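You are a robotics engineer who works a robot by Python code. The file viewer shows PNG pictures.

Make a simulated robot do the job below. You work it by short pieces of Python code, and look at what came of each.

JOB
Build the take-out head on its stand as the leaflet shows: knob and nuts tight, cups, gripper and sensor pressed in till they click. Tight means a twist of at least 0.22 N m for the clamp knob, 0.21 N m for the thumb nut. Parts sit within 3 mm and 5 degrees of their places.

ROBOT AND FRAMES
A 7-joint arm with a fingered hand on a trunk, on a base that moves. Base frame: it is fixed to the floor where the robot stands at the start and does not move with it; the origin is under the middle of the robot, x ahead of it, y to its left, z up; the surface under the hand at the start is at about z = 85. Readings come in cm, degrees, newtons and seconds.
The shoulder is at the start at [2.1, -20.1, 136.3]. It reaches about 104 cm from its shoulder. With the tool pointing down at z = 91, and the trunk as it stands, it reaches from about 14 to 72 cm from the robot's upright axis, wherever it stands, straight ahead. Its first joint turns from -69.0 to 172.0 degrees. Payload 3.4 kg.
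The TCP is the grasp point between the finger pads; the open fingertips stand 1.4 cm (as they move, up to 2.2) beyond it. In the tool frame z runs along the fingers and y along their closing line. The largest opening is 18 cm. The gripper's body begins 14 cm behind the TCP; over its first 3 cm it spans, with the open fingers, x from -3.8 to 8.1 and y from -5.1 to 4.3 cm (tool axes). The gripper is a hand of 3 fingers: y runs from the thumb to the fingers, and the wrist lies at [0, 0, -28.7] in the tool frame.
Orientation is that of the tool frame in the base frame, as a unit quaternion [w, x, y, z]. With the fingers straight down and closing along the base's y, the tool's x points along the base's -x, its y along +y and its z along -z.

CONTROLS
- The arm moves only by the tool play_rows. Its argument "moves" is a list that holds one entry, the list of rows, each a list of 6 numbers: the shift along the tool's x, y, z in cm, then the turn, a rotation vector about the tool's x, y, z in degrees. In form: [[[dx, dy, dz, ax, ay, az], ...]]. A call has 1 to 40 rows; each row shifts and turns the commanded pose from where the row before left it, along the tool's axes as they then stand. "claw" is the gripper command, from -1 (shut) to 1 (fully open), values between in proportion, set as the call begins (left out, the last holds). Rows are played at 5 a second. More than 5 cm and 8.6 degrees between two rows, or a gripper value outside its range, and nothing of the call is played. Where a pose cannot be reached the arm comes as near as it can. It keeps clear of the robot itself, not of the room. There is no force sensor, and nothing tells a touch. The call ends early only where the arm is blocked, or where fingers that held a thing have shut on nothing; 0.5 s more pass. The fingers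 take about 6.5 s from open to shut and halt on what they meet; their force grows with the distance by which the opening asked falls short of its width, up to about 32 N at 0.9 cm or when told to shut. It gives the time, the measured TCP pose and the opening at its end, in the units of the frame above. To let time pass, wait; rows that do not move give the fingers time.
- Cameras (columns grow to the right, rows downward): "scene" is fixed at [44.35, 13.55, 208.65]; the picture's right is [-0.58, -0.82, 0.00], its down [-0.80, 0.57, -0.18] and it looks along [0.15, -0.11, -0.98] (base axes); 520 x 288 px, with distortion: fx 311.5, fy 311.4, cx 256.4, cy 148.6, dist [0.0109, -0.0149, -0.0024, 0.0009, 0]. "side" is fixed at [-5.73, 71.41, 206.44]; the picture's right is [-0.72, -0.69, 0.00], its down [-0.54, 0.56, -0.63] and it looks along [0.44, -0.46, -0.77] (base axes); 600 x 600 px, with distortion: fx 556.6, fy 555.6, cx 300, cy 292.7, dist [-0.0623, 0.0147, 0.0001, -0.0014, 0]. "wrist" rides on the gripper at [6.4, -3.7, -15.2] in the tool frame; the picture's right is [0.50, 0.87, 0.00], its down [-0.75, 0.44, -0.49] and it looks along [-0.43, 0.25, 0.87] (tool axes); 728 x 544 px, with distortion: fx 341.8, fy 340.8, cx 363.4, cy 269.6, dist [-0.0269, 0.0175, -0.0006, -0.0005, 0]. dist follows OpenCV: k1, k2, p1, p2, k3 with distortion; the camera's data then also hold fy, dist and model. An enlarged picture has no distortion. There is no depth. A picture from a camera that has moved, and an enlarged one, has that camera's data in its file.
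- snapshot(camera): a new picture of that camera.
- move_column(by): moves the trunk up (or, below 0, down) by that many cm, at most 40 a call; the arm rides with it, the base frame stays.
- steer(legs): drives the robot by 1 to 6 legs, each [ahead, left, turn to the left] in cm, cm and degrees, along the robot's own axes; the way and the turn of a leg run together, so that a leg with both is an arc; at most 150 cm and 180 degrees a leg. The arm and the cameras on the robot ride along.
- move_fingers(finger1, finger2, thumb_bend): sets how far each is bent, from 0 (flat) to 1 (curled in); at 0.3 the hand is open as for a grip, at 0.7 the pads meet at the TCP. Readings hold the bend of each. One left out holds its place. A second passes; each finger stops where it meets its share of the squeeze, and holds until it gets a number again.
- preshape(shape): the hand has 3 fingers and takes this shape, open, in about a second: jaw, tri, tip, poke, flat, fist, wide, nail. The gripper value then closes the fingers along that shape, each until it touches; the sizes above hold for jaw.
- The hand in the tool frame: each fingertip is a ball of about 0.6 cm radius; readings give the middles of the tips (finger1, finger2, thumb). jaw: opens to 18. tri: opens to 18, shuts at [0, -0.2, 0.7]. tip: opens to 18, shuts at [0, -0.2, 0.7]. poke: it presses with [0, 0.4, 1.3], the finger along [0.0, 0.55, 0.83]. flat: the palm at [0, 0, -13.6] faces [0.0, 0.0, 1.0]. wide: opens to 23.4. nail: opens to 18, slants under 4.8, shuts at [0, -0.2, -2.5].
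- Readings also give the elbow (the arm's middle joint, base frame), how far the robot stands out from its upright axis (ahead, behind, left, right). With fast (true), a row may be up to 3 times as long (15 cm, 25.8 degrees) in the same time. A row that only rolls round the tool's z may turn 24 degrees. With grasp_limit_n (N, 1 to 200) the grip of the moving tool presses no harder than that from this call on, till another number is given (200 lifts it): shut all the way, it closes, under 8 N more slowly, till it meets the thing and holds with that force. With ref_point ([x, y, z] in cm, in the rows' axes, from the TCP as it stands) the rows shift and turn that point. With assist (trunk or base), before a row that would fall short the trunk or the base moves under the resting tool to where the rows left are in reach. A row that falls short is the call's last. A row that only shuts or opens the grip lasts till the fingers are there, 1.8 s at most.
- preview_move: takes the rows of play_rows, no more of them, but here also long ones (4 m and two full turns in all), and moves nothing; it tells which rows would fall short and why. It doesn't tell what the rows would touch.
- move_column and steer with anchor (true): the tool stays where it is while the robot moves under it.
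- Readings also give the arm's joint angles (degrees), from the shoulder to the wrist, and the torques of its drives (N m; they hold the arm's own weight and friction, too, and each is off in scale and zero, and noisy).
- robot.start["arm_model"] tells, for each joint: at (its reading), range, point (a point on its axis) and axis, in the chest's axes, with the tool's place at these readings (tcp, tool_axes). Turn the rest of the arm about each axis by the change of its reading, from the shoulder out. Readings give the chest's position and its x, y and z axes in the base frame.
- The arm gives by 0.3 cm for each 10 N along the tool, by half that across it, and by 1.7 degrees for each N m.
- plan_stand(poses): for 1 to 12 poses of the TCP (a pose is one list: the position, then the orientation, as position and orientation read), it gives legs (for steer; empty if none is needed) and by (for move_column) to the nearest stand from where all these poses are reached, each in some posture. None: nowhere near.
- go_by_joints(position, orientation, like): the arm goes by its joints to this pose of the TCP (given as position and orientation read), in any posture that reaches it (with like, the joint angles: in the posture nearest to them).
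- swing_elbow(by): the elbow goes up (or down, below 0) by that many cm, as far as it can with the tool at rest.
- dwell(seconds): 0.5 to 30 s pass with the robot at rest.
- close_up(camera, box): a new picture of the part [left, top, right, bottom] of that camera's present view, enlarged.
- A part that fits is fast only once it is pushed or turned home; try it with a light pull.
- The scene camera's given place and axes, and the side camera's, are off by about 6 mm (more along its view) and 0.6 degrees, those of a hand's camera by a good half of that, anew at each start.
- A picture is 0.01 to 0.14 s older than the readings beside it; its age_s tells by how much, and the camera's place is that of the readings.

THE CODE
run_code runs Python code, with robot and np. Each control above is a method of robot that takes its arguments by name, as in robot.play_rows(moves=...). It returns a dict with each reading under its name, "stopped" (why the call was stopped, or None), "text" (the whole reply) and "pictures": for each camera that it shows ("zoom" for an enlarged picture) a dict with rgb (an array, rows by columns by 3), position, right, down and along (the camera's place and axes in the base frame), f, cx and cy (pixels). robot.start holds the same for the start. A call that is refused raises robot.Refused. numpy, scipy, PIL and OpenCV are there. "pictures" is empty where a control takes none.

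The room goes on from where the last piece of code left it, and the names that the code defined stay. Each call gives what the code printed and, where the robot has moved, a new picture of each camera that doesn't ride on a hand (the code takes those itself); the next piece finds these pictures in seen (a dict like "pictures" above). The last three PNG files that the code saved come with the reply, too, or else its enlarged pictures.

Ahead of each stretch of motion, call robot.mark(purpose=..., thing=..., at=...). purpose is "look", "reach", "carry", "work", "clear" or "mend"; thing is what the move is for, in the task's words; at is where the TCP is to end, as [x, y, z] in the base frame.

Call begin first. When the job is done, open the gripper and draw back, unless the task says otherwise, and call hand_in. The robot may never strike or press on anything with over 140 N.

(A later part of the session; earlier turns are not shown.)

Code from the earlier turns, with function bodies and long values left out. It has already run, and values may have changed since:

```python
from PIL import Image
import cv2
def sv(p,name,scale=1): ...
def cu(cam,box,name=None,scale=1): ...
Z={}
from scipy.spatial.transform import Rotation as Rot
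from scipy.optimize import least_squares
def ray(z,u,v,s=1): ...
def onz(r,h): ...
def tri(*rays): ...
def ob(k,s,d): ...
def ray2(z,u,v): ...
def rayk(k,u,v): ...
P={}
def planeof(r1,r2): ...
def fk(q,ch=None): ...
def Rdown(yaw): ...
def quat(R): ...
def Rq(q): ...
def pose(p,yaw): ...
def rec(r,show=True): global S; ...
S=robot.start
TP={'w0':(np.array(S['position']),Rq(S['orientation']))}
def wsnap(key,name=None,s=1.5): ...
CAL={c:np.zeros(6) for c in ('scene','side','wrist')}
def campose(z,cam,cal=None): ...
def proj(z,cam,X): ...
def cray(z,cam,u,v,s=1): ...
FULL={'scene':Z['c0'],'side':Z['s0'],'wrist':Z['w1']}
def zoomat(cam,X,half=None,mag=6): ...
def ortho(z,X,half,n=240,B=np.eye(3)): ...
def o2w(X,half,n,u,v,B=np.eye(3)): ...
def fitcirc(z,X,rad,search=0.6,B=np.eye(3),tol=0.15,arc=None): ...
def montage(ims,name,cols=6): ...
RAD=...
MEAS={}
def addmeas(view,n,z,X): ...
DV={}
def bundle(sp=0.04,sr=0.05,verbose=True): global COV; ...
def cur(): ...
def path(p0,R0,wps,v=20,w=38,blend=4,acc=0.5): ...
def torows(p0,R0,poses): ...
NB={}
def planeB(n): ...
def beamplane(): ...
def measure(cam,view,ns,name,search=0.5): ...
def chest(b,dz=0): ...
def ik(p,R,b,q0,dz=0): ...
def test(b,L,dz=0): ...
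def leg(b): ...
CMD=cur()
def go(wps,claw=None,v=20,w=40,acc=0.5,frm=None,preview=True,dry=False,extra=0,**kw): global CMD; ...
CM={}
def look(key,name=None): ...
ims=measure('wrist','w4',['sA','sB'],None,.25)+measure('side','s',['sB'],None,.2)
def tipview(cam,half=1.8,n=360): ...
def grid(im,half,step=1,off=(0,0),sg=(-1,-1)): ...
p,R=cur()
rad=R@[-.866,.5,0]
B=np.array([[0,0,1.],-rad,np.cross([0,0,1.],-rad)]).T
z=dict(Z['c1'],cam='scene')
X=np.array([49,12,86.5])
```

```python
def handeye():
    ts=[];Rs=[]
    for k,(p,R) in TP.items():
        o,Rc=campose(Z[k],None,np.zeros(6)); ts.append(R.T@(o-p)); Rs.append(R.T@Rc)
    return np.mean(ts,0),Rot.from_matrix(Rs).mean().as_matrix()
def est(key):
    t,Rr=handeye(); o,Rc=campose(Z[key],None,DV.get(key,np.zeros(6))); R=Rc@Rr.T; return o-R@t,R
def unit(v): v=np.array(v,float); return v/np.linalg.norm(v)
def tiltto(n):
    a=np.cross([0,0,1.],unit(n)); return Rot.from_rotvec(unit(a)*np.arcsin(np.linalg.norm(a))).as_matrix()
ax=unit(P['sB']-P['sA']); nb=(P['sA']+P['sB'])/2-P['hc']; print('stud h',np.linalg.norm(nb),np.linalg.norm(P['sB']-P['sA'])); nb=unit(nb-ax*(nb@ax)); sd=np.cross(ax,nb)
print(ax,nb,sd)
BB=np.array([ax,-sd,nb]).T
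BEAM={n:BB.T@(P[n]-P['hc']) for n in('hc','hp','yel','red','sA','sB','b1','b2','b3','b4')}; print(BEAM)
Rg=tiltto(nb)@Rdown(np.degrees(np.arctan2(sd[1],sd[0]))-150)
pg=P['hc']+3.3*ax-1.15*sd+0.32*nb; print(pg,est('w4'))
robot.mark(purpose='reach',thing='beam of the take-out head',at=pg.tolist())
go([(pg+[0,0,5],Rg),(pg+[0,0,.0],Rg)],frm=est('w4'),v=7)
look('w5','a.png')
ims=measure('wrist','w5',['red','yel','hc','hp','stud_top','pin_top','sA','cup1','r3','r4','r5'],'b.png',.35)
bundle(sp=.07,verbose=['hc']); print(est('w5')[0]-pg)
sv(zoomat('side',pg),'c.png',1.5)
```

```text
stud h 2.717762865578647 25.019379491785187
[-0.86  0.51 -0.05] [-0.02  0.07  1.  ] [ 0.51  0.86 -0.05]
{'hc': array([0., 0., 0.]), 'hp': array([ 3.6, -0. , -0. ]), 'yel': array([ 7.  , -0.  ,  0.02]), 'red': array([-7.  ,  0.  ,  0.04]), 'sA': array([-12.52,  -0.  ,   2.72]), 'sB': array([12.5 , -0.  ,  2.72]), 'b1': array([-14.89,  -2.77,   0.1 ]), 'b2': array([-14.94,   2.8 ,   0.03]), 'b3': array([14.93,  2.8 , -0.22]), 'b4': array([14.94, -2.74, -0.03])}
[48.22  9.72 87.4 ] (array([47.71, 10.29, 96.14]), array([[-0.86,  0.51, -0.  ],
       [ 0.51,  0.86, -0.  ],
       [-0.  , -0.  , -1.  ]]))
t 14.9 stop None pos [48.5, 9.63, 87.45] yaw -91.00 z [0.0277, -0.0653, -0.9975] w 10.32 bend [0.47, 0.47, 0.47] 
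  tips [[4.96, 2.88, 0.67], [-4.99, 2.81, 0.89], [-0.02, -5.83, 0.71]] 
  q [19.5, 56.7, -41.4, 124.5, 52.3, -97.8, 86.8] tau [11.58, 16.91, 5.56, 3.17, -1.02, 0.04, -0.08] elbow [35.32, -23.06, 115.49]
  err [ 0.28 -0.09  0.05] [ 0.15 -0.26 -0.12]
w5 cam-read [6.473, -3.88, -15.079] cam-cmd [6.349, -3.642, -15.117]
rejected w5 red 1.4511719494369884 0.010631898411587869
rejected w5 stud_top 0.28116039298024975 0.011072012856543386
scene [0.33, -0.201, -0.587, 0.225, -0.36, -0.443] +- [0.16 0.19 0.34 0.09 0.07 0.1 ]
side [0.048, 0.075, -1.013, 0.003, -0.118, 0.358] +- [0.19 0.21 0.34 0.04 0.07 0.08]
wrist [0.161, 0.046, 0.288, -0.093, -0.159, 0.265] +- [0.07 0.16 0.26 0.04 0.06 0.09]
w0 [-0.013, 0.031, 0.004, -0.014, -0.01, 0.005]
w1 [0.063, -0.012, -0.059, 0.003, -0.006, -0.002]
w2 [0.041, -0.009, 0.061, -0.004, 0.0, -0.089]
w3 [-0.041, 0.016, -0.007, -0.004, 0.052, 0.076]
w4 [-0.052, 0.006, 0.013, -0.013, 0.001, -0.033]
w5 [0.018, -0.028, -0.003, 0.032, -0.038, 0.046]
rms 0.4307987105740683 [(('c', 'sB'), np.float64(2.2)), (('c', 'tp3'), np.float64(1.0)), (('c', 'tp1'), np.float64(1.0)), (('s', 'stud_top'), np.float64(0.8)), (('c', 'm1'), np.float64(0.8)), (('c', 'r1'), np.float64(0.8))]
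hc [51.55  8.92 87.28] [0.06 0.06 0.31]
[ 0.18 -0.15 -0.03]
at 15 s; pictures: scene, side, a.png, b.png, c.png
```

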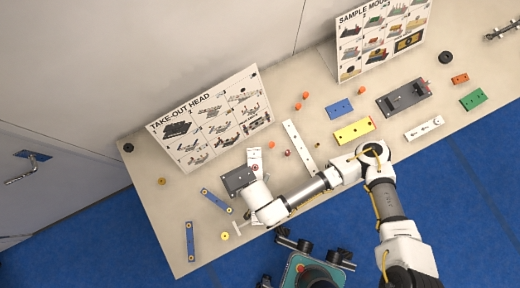

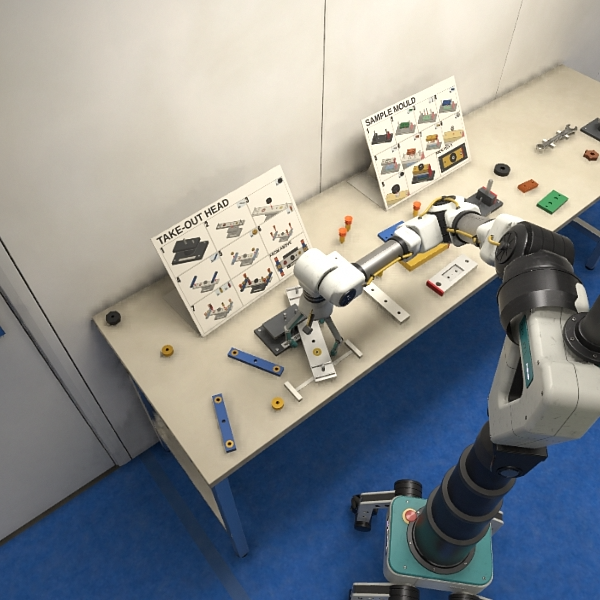

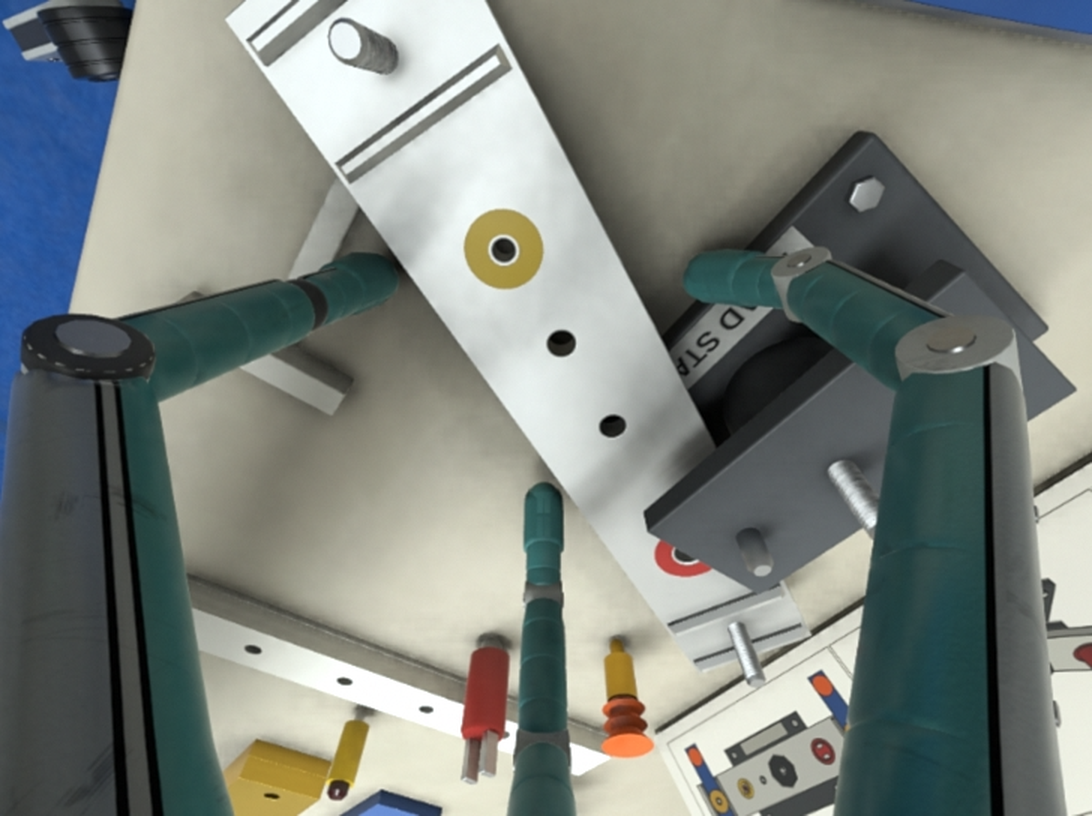

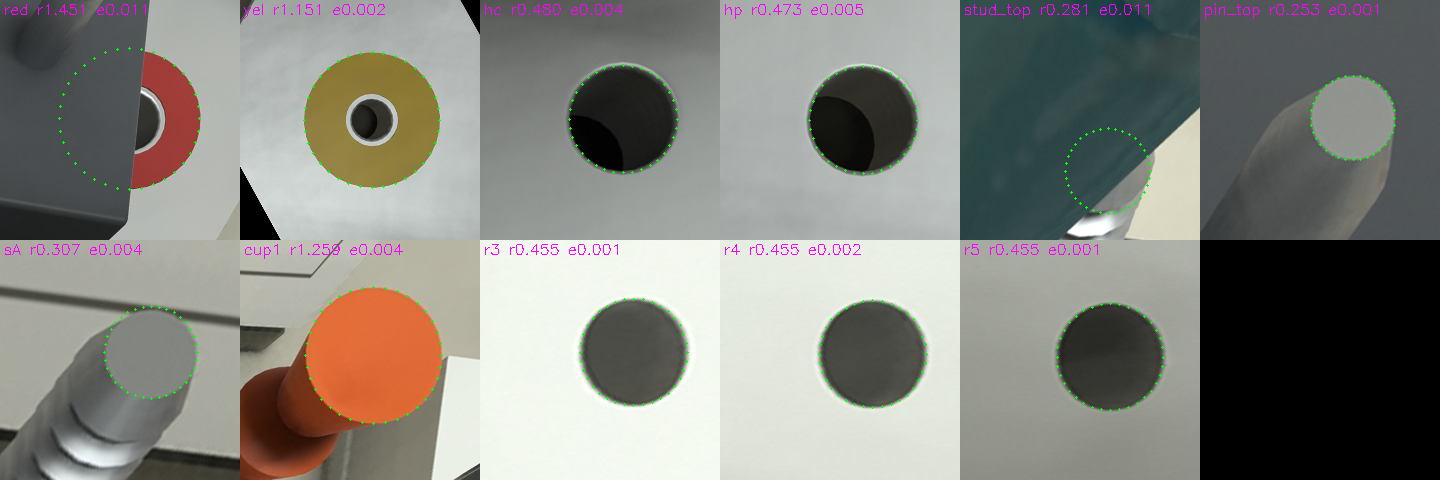

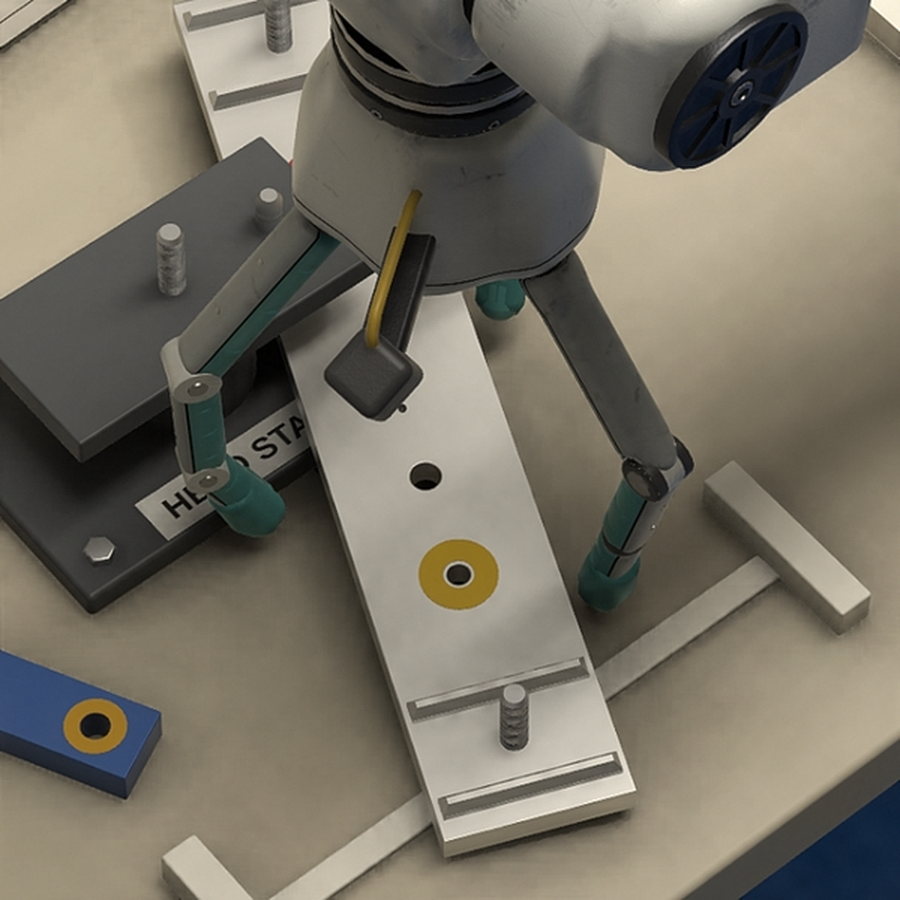

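```python
def grip(claw,lim=None,n=1):
    kw={} if lim is None else {'grasp_limit_n':lim}
    r=rec(robot.play_rows(moves=[[[0.]*6]*n],claw=float(claw),**kw)); return r
r=grip(-1,25); print(r['text'])
look('w6','a.png')
def selfloc(key,ns,name=None,search=.35):
    # camera pose of this view from fixed landmarks
    ims=measure('wrist',key,ns,name,search); ks=[(key,n) for n in ns if (key,n) in MEAS]
    def f(d):
        out=[]
        for k in ks:
            o,R=campose(MEAS[k][1],None,CAL['wrist']+d); out.append((unit((P[k[1]]-o)@R)-unit(np.r_[MEAS[k][2],1]))/4e-4)
        return np.r_[np.concatenate(out) if out else [],d/np.array([.06]*3+[.06]*3)]
    s=least_squares(f,np.zeros(6),loss='soft_l1',f_scale=2); DV[key]=s.x; print('selfloc',np.round(s.x,3).tolist(),len(ks),'res',np.round(np.abs(s.fun).max(),1)); return ims
def vray(view,n):
    cam,z,u=MEAS[(view,n)]; o,R=campose(z,None,CAL[cam]+(DV.get(view,0) if cam=='wrist' else 0)); return o,unit(R@np.r_[u,1])
def fitbody(model,p0,R0,views,search=.35,prior=(1,5),rads=None):
    # views: list of (cam,key,[names]); returns the body's pose
    ims=[];ks=[]
    for cam,key,ns in views:
        nn=[]
        for n in ns:
            m='_'+n; P[m]=p0+R0@model[n]; RAD[m]=(rads or RAD)[n]; NB[m]=R0; MEAS.pop((key,m),None); nn.append(m)
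        ims+=measure(cam,key,nn,None,search); ks+=[(n,cam,vray(key,'_'+n)) for n in ns if (key,'_'+n) in MEAS]
        for m in nn: MEAS.pop((key,m),None)
    def f(x):
        R=Rot.from_rotvec(np.radians(x[3:])).as_matrix()@R0
        return np.r_[np.concatenate([np.cross(p0+x[:3]+R@model[n]-o,d)/(0.008 if c=='wrist' else .015) for n,c,(o,d) in ks]),x[:3]/prior[0],x[3:]/prior[1]]
    s=least_squares(f,np.zeros(6),loss='soft_l1',f_scale=2); print('body shift',np.round(s.x,3).tolist(),'res',np.abs(s.fun).max().round(1))
    return p0+s.x[:3],Rot.from_rotvec(np.radians(s.x[3:])).as_matrix()@R0,ims
BEAM.update(hc=np.zeros(3),hp=np.array([3.6,0,0]),yel=np.array([7,0,.03]),red=np.array([-7,0,.03]),sA=np.array([-12.5,0,2.72]),sB=np.array([12.5,0,2.72]))
RAD.update(red=1.45,yel=1.15)
ims=selfloc('w6',['pin_top','cup1','r3','r4','r5'])
pb,Rb,i2=fitbody(BEAM,P['hc'],BB,[('wrist','w6',['hc','hp','yel','sA','sB']),('side','s',['hp','yel','sB'])],.6)
montage(ims+i2,'b.png')
pt,Rt=est('w6'); print('beam in tool',Rt.T@(pb-pt),Rt.T@Rb)
```

```text
t 17.5 stop None pos [48.51, 9.56, 87.45] yaw -91.16 z [0.029, -0.0611, -0.9977] w 5.5 bend [0.52, 0.68, 0.58] 
  tips [[4.09, 2.54, 0.67], [-1.72, -0.36, 0.21], [0.07, -2.54, 0.33]] 
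  q [19.4, 56.8, -41.3, 124.6, 52.2, -97.6, 86.9] tau [11.6, 15.7, 5.58, 3.68, -0.65, 0.3, -0.22] elbow [35.56, -23.31, 115.41]
time: 17.5
position: [48.51, 9.56, 87.45]
orientation: [0.032, 0.714, 0.699, -0.011]
width: 5.5
shape: jaw
bend: [0.52, 0.68, 0.58]
fingertips: [[4.09, 2.54, 0.67], [-1.72, -0.36, 0.21], [0.07, -2.54, 0.33]]
joint angles: [19.4, 56.8, -41.3, 124.6, 52.2, -97.6, 86.9]
joint torques: [11.6, 15.7, 5.58, 3.68, -0.65, 0.3, -0.22]
elbow: [35.56, -23.31, 115.41]
joints allow a turn about the tool's z of: [100.0, -270.0]
trunk travel left (down, up): [-46.9, 7.4]
robot x, y, heading: [-3.73, 11.87, 35.3]
stands out: [49.3, 28.6, 25.2, 60.2]
chest position: [-3.19, 11.48, 136.15]
chest axes: [[0.8171, 0.5765, -0.0045], [-0.5765, 0.8171, 0.0051], [0.0066, -0.0016, 1.0]]
w6 cam-read [6.478, -3.896, -15.155] cam-cmd [6.232, -3.648, -15.21]
selfloc [0.037, -0.071, 0.03, 0.038, 0.012, 0.012] 5 res 1.2
rejected w6 _yel 1.163551981277117 0.04911375290738333
rejected w6 _sA 0.2819709381127864 0.01829745699839932
rejected w6 _sB 0.28279419427795766 0.01133816852319178
rejected s _yel 1.0596373917345845 0.04648374836343501
rejected s _sB 0.2857854328176338 0.011621650657904879
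body shift [-0.08, 0.292, 0.058, 1.457, 1.661, -8.715] res 1.7
beam in tool [-0.25  3.03  0.18] [[ 0.62 -0.78 -0.02]
 [-0.78 -0.62  0.04]
 [-0.05 -0.01 -1.  ]]
at 18 s; pictures: scene, side, a.png, b.png
```

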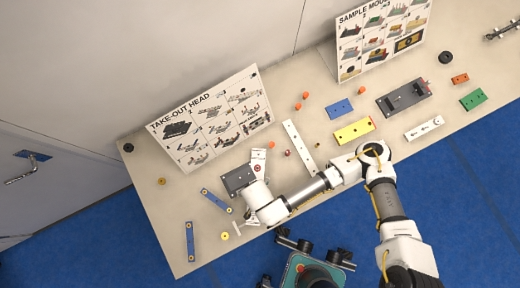

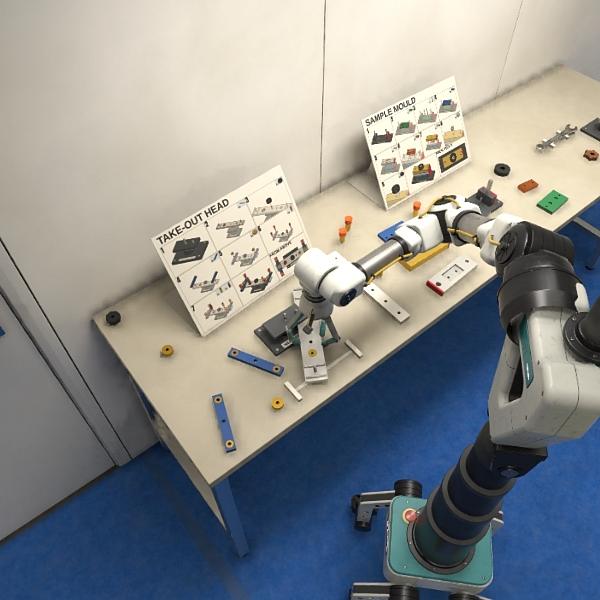

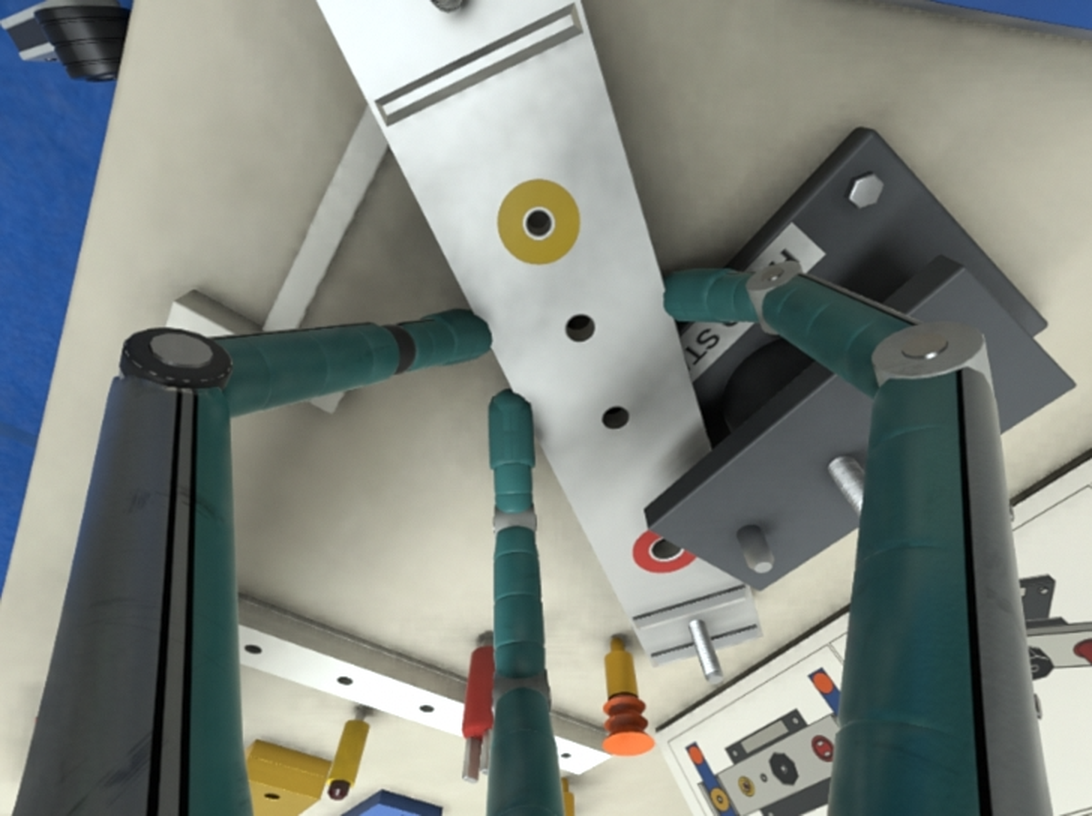

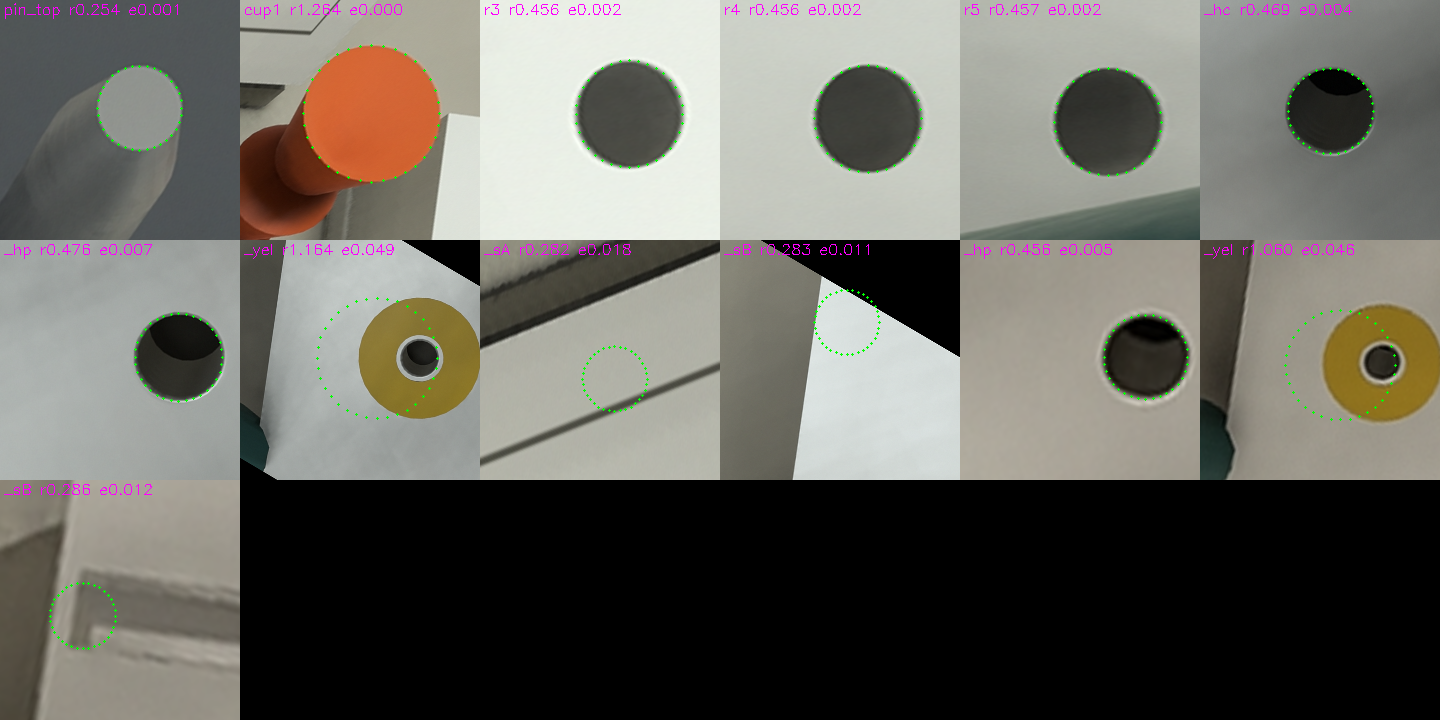

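```python
pb,Rb,i2=fitbody(BEAM,pb,Rb,[('wrist','w6',['hc','hp','yel','sA']),('side','s',['hp','yel','sB']),('scene','c',['red','sA'])],.5)
pb,Rb,i2=fitbody(BEAM,pb,Rb,[('wrist','w6',['hc','hp','yel','sA']),('side','s',['hp','yel','sB']),('scene','c',['red','sA'])],.2)
montage(i2,'b.png')
pt,Rt=est('w6'); print('beam',pb,Rb,'in tool',Rt.T@(pb-pt),Rt.T@Rb)
for t in S['fingertips']: print(Rb.T@(pt+Rt@t-pb))
montage(tipview('wrist')+tipview('side'),'a.png',3)
sv(zoomat('side',pg),'c.png',1.5)
```

```text
rejected w6 _sA 0.311602537498104 0.008315939889577156
rejected s _yel 1.1567001866728825 0.00841355310078571
body shift [0.013, -0.021, -0.026, -1.418, 0.708, -0.099] res 1.2
body shift [0.004, -0.0, -0.009, -0.006, 0.069, 0.01] res 1.4
beam [51.49  9.19 87.31] [[-0.77 -0.64  0.03]
 [ 0.64 -0.77  0.07]
 [-0.02  0.07  1.  ]] in tool [-0.27  3.05  0.21] [[ 0.62 -0.78  0.01]
 [-0.78 -0.62  0.06]
 [-0.04 -0.04 -1.  ]]
[ 3.09 -3.12 -0.46]
[ 1.77  3.25 -0.2 ]
[ 4.58  3.2  -0.43]
at 18 s; pictures: b.png, a.png, c.png
```

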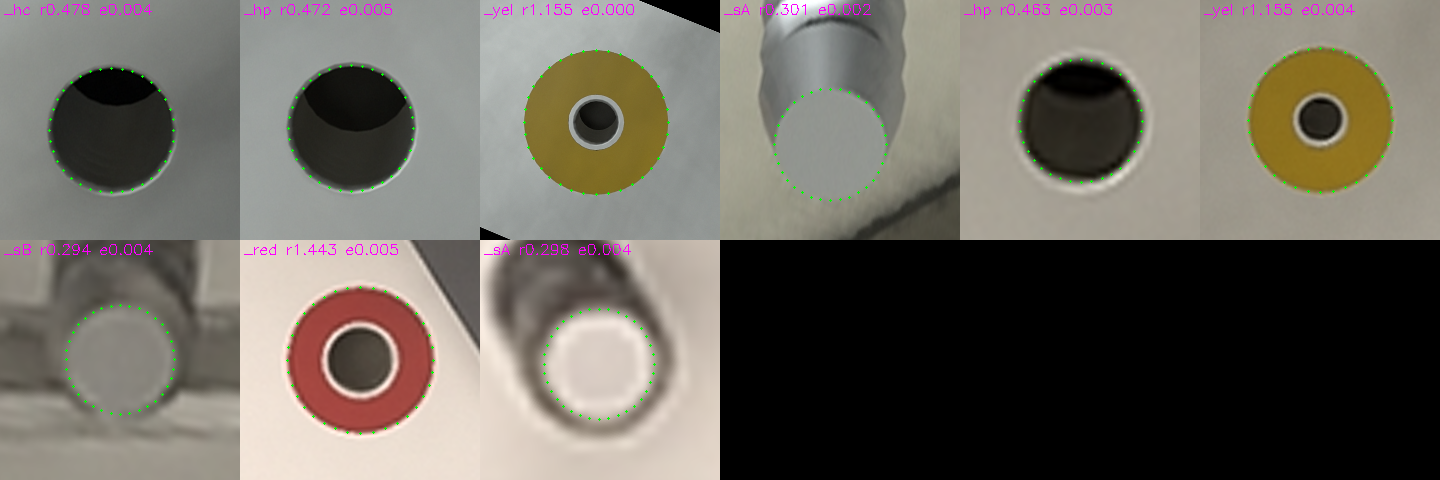

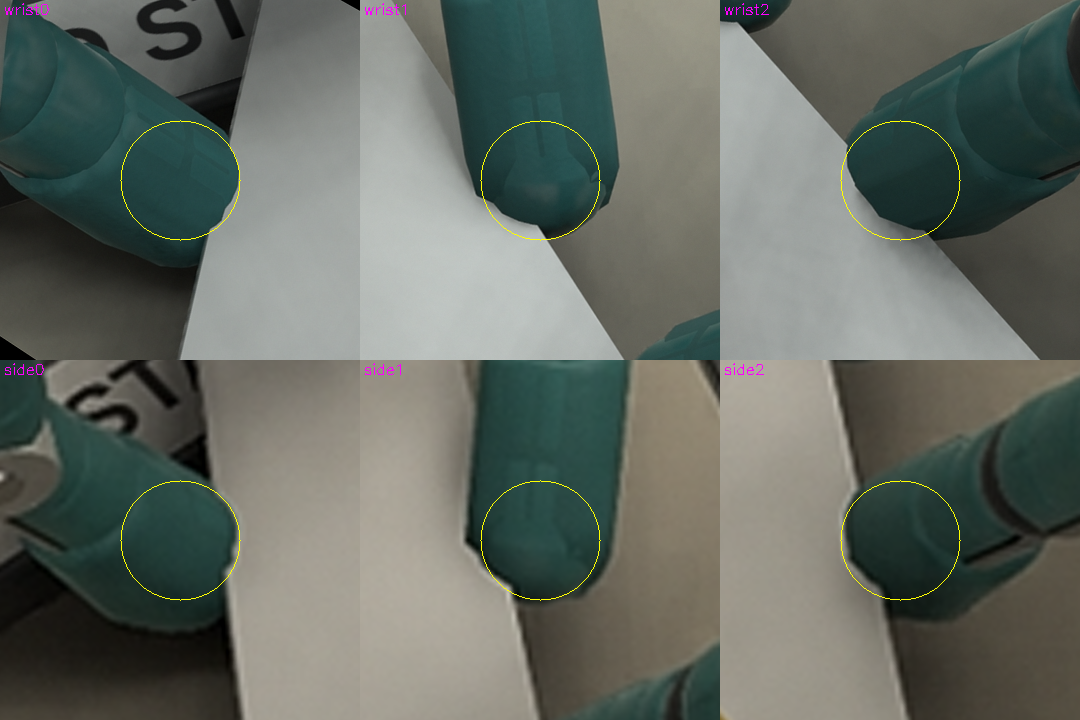

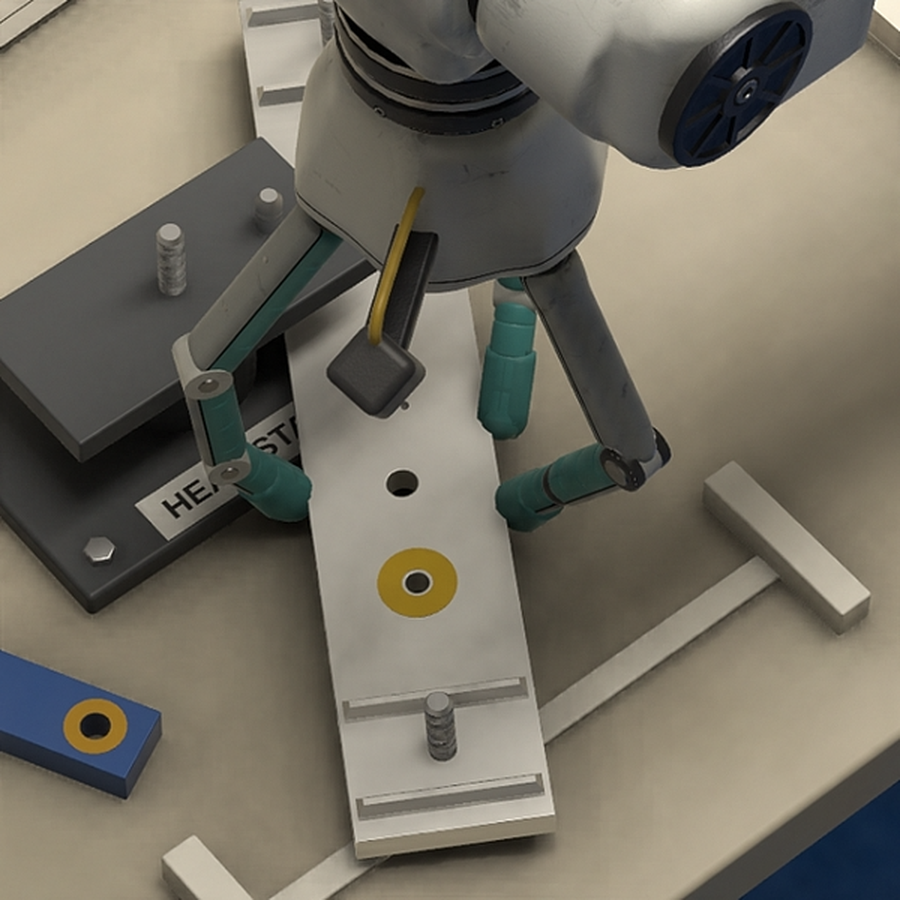

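```python
HB=(Rt.T@(pb-pt),Rt.T@Rb)
robot.mark(purpose='carry',thing='beam of the take-out head',at=[57.5,9.3,91.2])
go([(pt+[-0.6,0.1,0.8],Rt)],frm=(pt,Rt),v=2)
look('w7','a.png')
ims=selfloc('w7',['pin_top','cup1','r3','r4','r5'])
pt,Rt=est('w7')
V=[('wrist','w7',['hc','hp','yel','sA']),('side','s',['hp','yel','sB']),('scene','c',['red','sA'])]
pb,Rb,i2=fitbody(BEAM,pt+Rt@HB[0],Rt@HB[1],V,.5)
pb,Rb,i2=fitbody(BEAM,pb,Rb,V,.25)
montage(ims+i2,'b.png'); print('beam',pb,Rb,'in tool',Rt.T@(pb-pt))
for t in S['fingertips']: print(Rb.T@(pt+Rt@t-pb))
```

```text
t 19.2 stop None pos [47.67, 9.69, 88.13] yaw -91.49 z [0.0245, -0.0682, -0.9974] w 5.49 bend [0.52, 0.67, 0.59] 
  tips [[4.26, 2.2, 0.68], [-1.62, -0.14, 0.35], [0.06, -2.51, 0.4]] 
  q [19.6, 56.7, -41.1, 126.2, 52.8, -99.2, 88.5] tau [14.76, 16.16, 6.72, 4.33, -1.59, 0.43, -0.41] elbow [35.67, -22.84, 115.75]
  err [-0.17  0.06 -0.08] [-0.25  0.2  -0.43]
w7 cam-read [6.484, -3.83, -15.168] cam-cmd [6.646, -3.898, -15.079]
selfloc [0.052, -0.025, -0.014, 0.006, -0.0, -0.015] 5 res 0.9
rejected w7 _sA 0.27293278553034256 0.019654882254877836
rejected s _yel 1.1373016116397625 0.009004950161806267
body shift [-0.063, 0.162, -0.283, 2.106, 2.66, 2.028] res 0.8
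body shift [0.01, -0.013, -0.033, -0.007, -0.01, 0.013] res 1.9
beam [50.67  9.5  87.71] [[-0.79 -0.61  0.08]
 [ 0.61 -0.79  0.04]
 [ 0.04  0.08  1.  ]] in tool [-0.1   2.99  0.52]
[ 3.18 -3.07 -0.36]
[ 1.63  3.07 -0.11]
[ 4.51  3.11 -0.45]
at 19 s; pictures: scene, side, a.png, b.png
```

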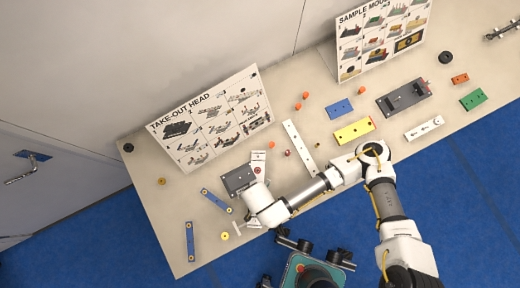

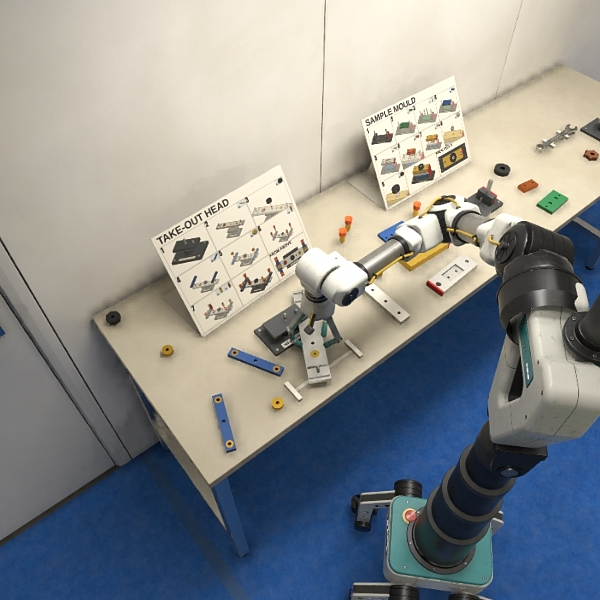

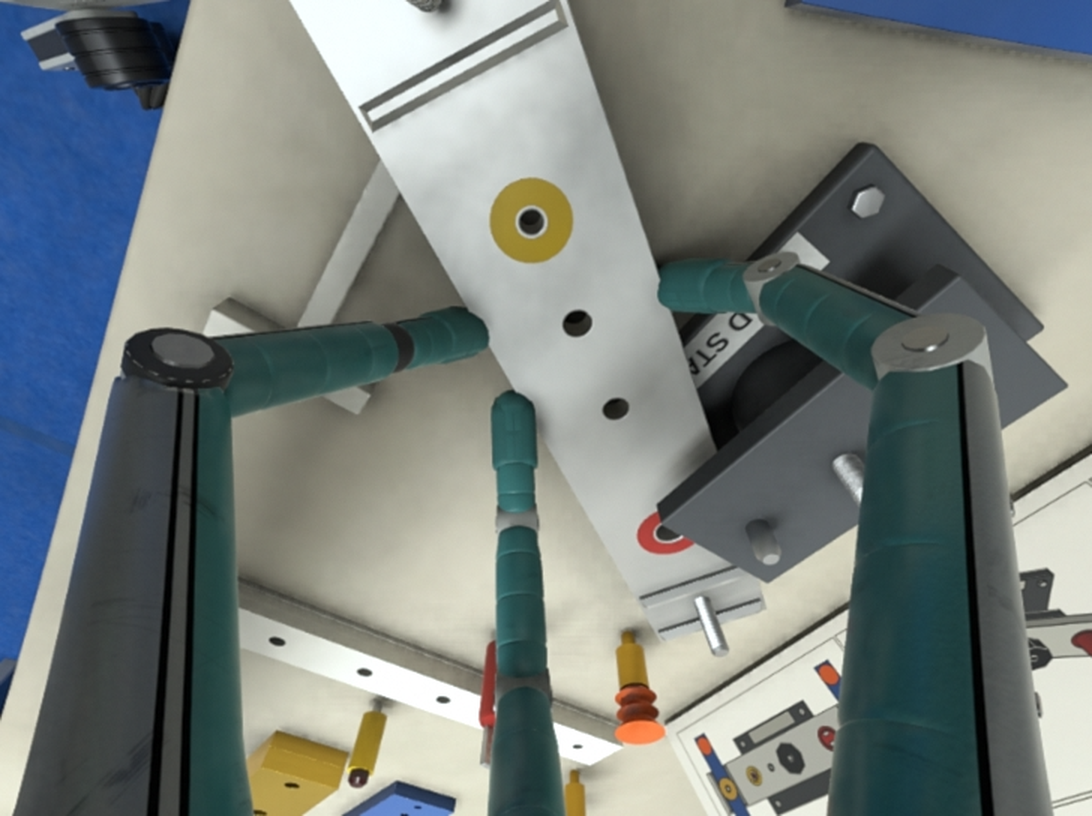

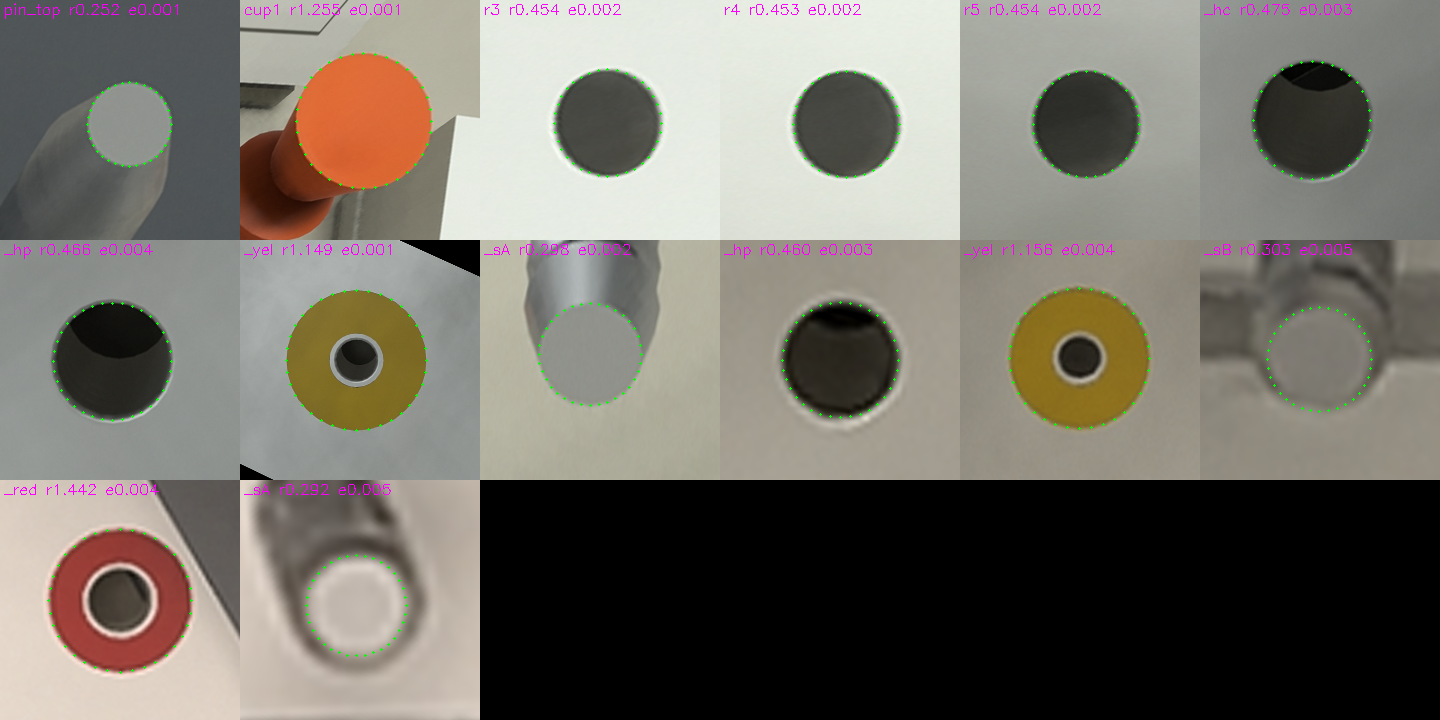

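```python
HB=(Rt.T@(pb-pt),Rt.T@Rb)
def Rz(a): return Rot.from_euler('z',a,degrees=True).as_matrix()
def toolfor(pb,Rb,H): 
    R=Rb@H[1].T; return np.array(pb,float)-R@H[0],R
def yawof(R): return np.degrees(np.arctan2(R[1,0],R[0,0]))
print(yawof(Rb))
go([toolfor([44.6,8.9,87.9],Rz(143),HB)],frm=(pt,Rt),v=5)
look('w8','a.png')
ims=selfloc('w8',['pin_top','stud_top','cup1','r3','r4','r5','armc'])
pt,Rt=est('w8')
V=[('wrist','w8',['hc','hp','yel','red','sA']),('side','s',['hp','yel','sB']),('scene','c',['red','sA'])]
pb,Rb,i2=fitbody(BEAM,pt+Rt@HB[0],Rt@HB[1],V,.5)
pb,Rb,i2=fitbody(BEAM,pb,Rb,V,.25)
montage(ims+i2,'b.png'); print('beam',pb,Rb,'in tool',Rt.T@(pb-pt))
for t in S['fingertips']: print(Rb.T@(pt+Rt@t-pb))
print('tp2',Rb.T@(P['tp2']-pb))
```

```text
142.06642308227035
t 21.6 stop None pos [41.68, 8.99, 88.25] yaw -90.58 z [0.1016, -0.0232, -0.9946] w 5.42 bend [0.51, 0.71, 0.59] 
  tips [[4.26, 2.2, 0.68], [-1.21, -0.8, -0.12], [0.0, -2.38, 0.26]] 
  q [10.8, 60.0, -42.9, 138.3, 42.9, -96.3, 96.4] tau [10.22, 14.91, 5.5, 4.67, -1.75, 0.45, -0.3] elbow [33.32, -26.18, 116.0]
  err [ 0.1  -0.06  0.14] [ 0.32 -0.04  0.22]
w8 cam-read [6.503, -3.761, -15.159] cam-cmd [6.332, -3.679, -15.324]
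rejected w8 pin_top 0.24541472585993804 0.009200137846888522
rejected w8 r3 0.4855598830774661 0.011313699741996756
selfloc [0.009, -0.117, -0.057, 0.018, -0.025, -0.047] 4 res 2.0
rejected w8 _yel 1.1559954365493237 0.008413550748707036
rejected w8 _red 1.514774609891889 0.06229809229663964
rejected w8 _sA 0.3286898306150768 0.00819357353015023
rejected s _hp 0.44974360718290834 0.009652954743577915
rejected s _yel 1.1285936632647833 0.01637960359514288
rejected s _sB 0.3231378050234232 0.013802265523636292
body shift [0.025, 0.027, -0.316, 3.78, 2.895, -0.519] res 0.8
rejected w8 _red 1.4689857509115969 0.010247902579983275
body shift [0.005, -0.008, -0.095, -0.133, 0.731, 0.114] res 5.3
beam [44.7   8.94 87.63] [[-0.79 -0.61  0.06]
 [ 0.6  -0.8  -0.07]
 [ 0.09 -0.02  1.  ]] in tool [-0.07  2.97  0.93]
[ 3.21 -3.01 -0.28]
[2.49 3.19 0.51]
[ 4.37  3.15 -0.23]
tp2 [-7.77 -4.18  2.92]
at 22 s; pictures: scene, side, a.png, b.png
```

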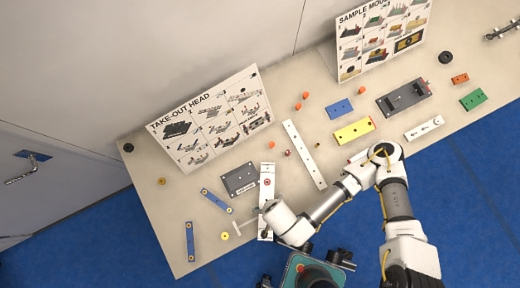

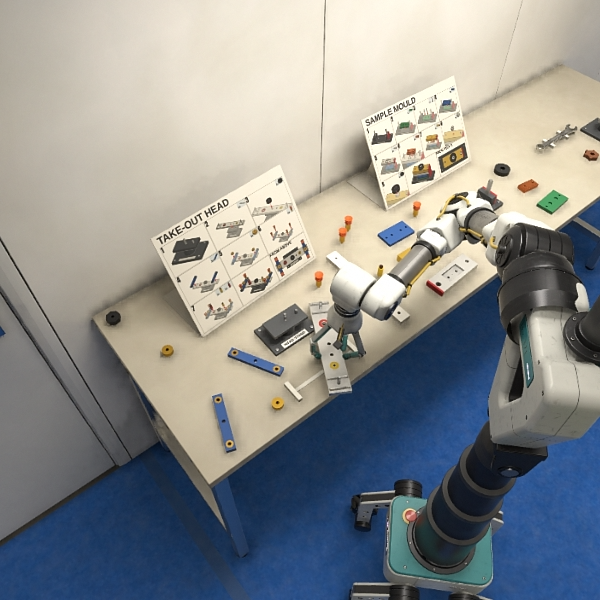

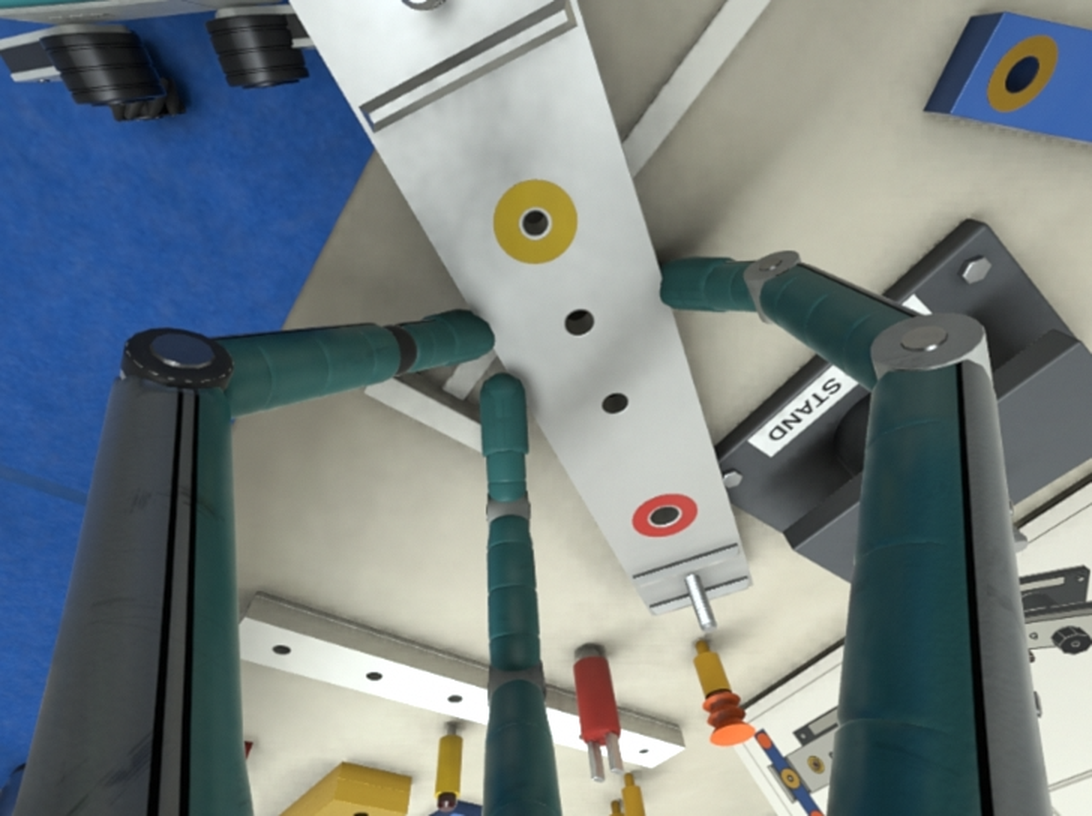

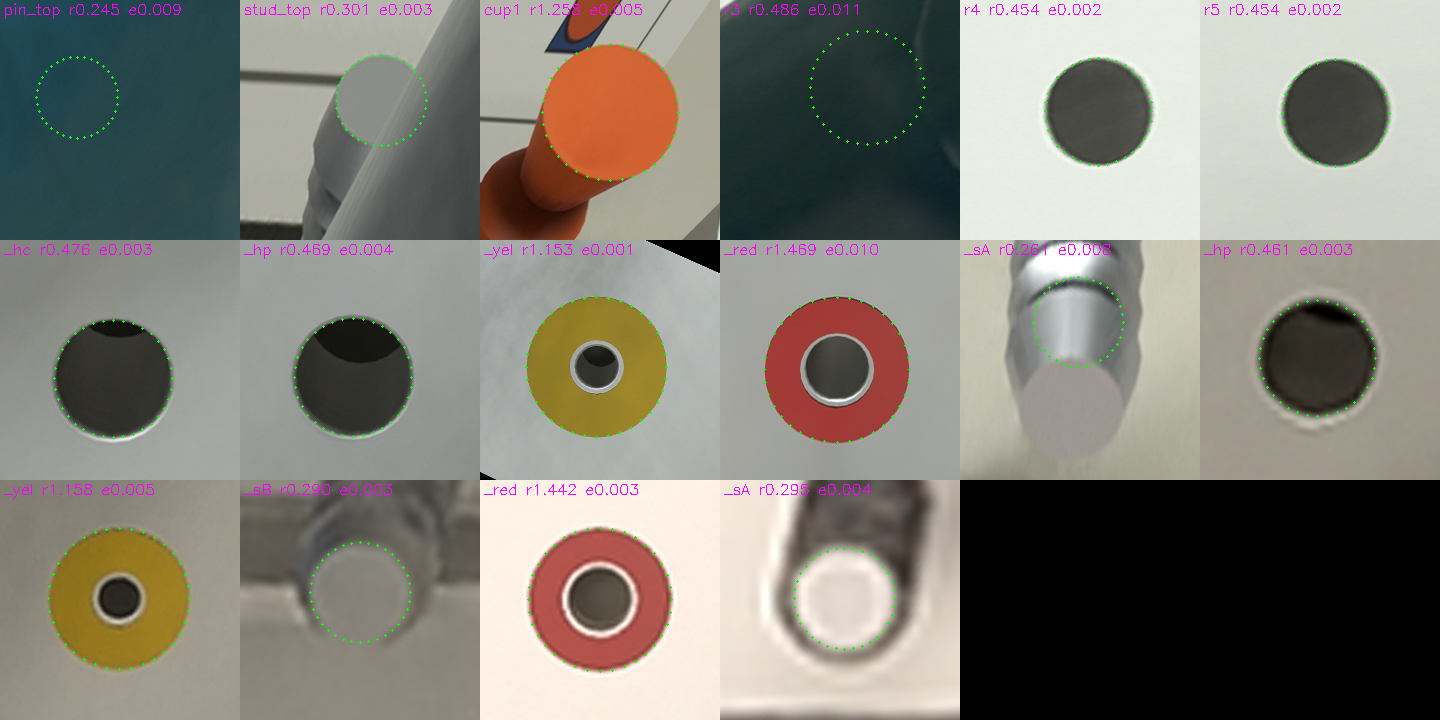

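```python
robot.mark(purpose='mend',thing='beam of the take-out head',at=[44.9,11,86.8])
dR=Rz(-4.5); pn=np.array([44.1,10.1,pb[2]-1.2])+dR@(pt-pb)
go([(pn,dR@Rt)],frm=(pt,Rt),v=3)
r=grip(0.08)
look('w9','a.png')
ims=selfloc('w9',['pin_top','stud_top','cup1','r3','r4','r5','arme'])
pt,Rt=est('w9')
sv(zoomat('side',[44,10,87]),'c.png',1.5)
```

```text
t 23.3 stop None pos [41.11, 10.26, 87.12] yaw -95.20 z [0.0958, -0.0369, -0.9947] w 5.48 bend [0.51, 0.71, 0.59] 
  tips [[4.85, 1.64, 0.72], [-1.24, -0.73, 0.05], [0.0, -2.38, 0.26]] 
  q [11.4, 56.0, -44.4, 136.4, 40.6, -98.7, 100.8] tau [10.96, 12.89, 5.52, 4.93, -1.49, 0.84, -0.55] elbow [32.81, -24.12, 113.63]
  err [ 0.04 -0.2   0.07] [-0.27  0.14 -0.1 ]
t 25.2 stop None pos [41.14, 10.52, 87.1] yaw -94.71 z [0.0989, -0.0338, -0.9945] w 9.95 bend [0.46, 0.49, 0.49] 
  tips [[5.31, 3.09, 0.77], [-4.64, 2.73, 0.64], [0.04, -5.51, 0.71]] 
  q [11.6, 55.9, -44.5, 136.3, 40.7, -98.6, 100.3] tau [8.76, 15.98, 4.56, 3.86, -0.96, -0.01, -0.02] elbow [32.81, -24.12, 113.63]
w9 cam-read [6.453, -3.802, -15.133] cam-cmd [6.512, -3.789, -15.163]
rejected w9 r3 0.4879390647605768 0.02051868887775671
selfloc [0.044, -0.111, 0.009, -0.016, -0.092, -0.01] 6 res 13.9
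at 25 s; pictures: scene, side, a.png, c.png
```

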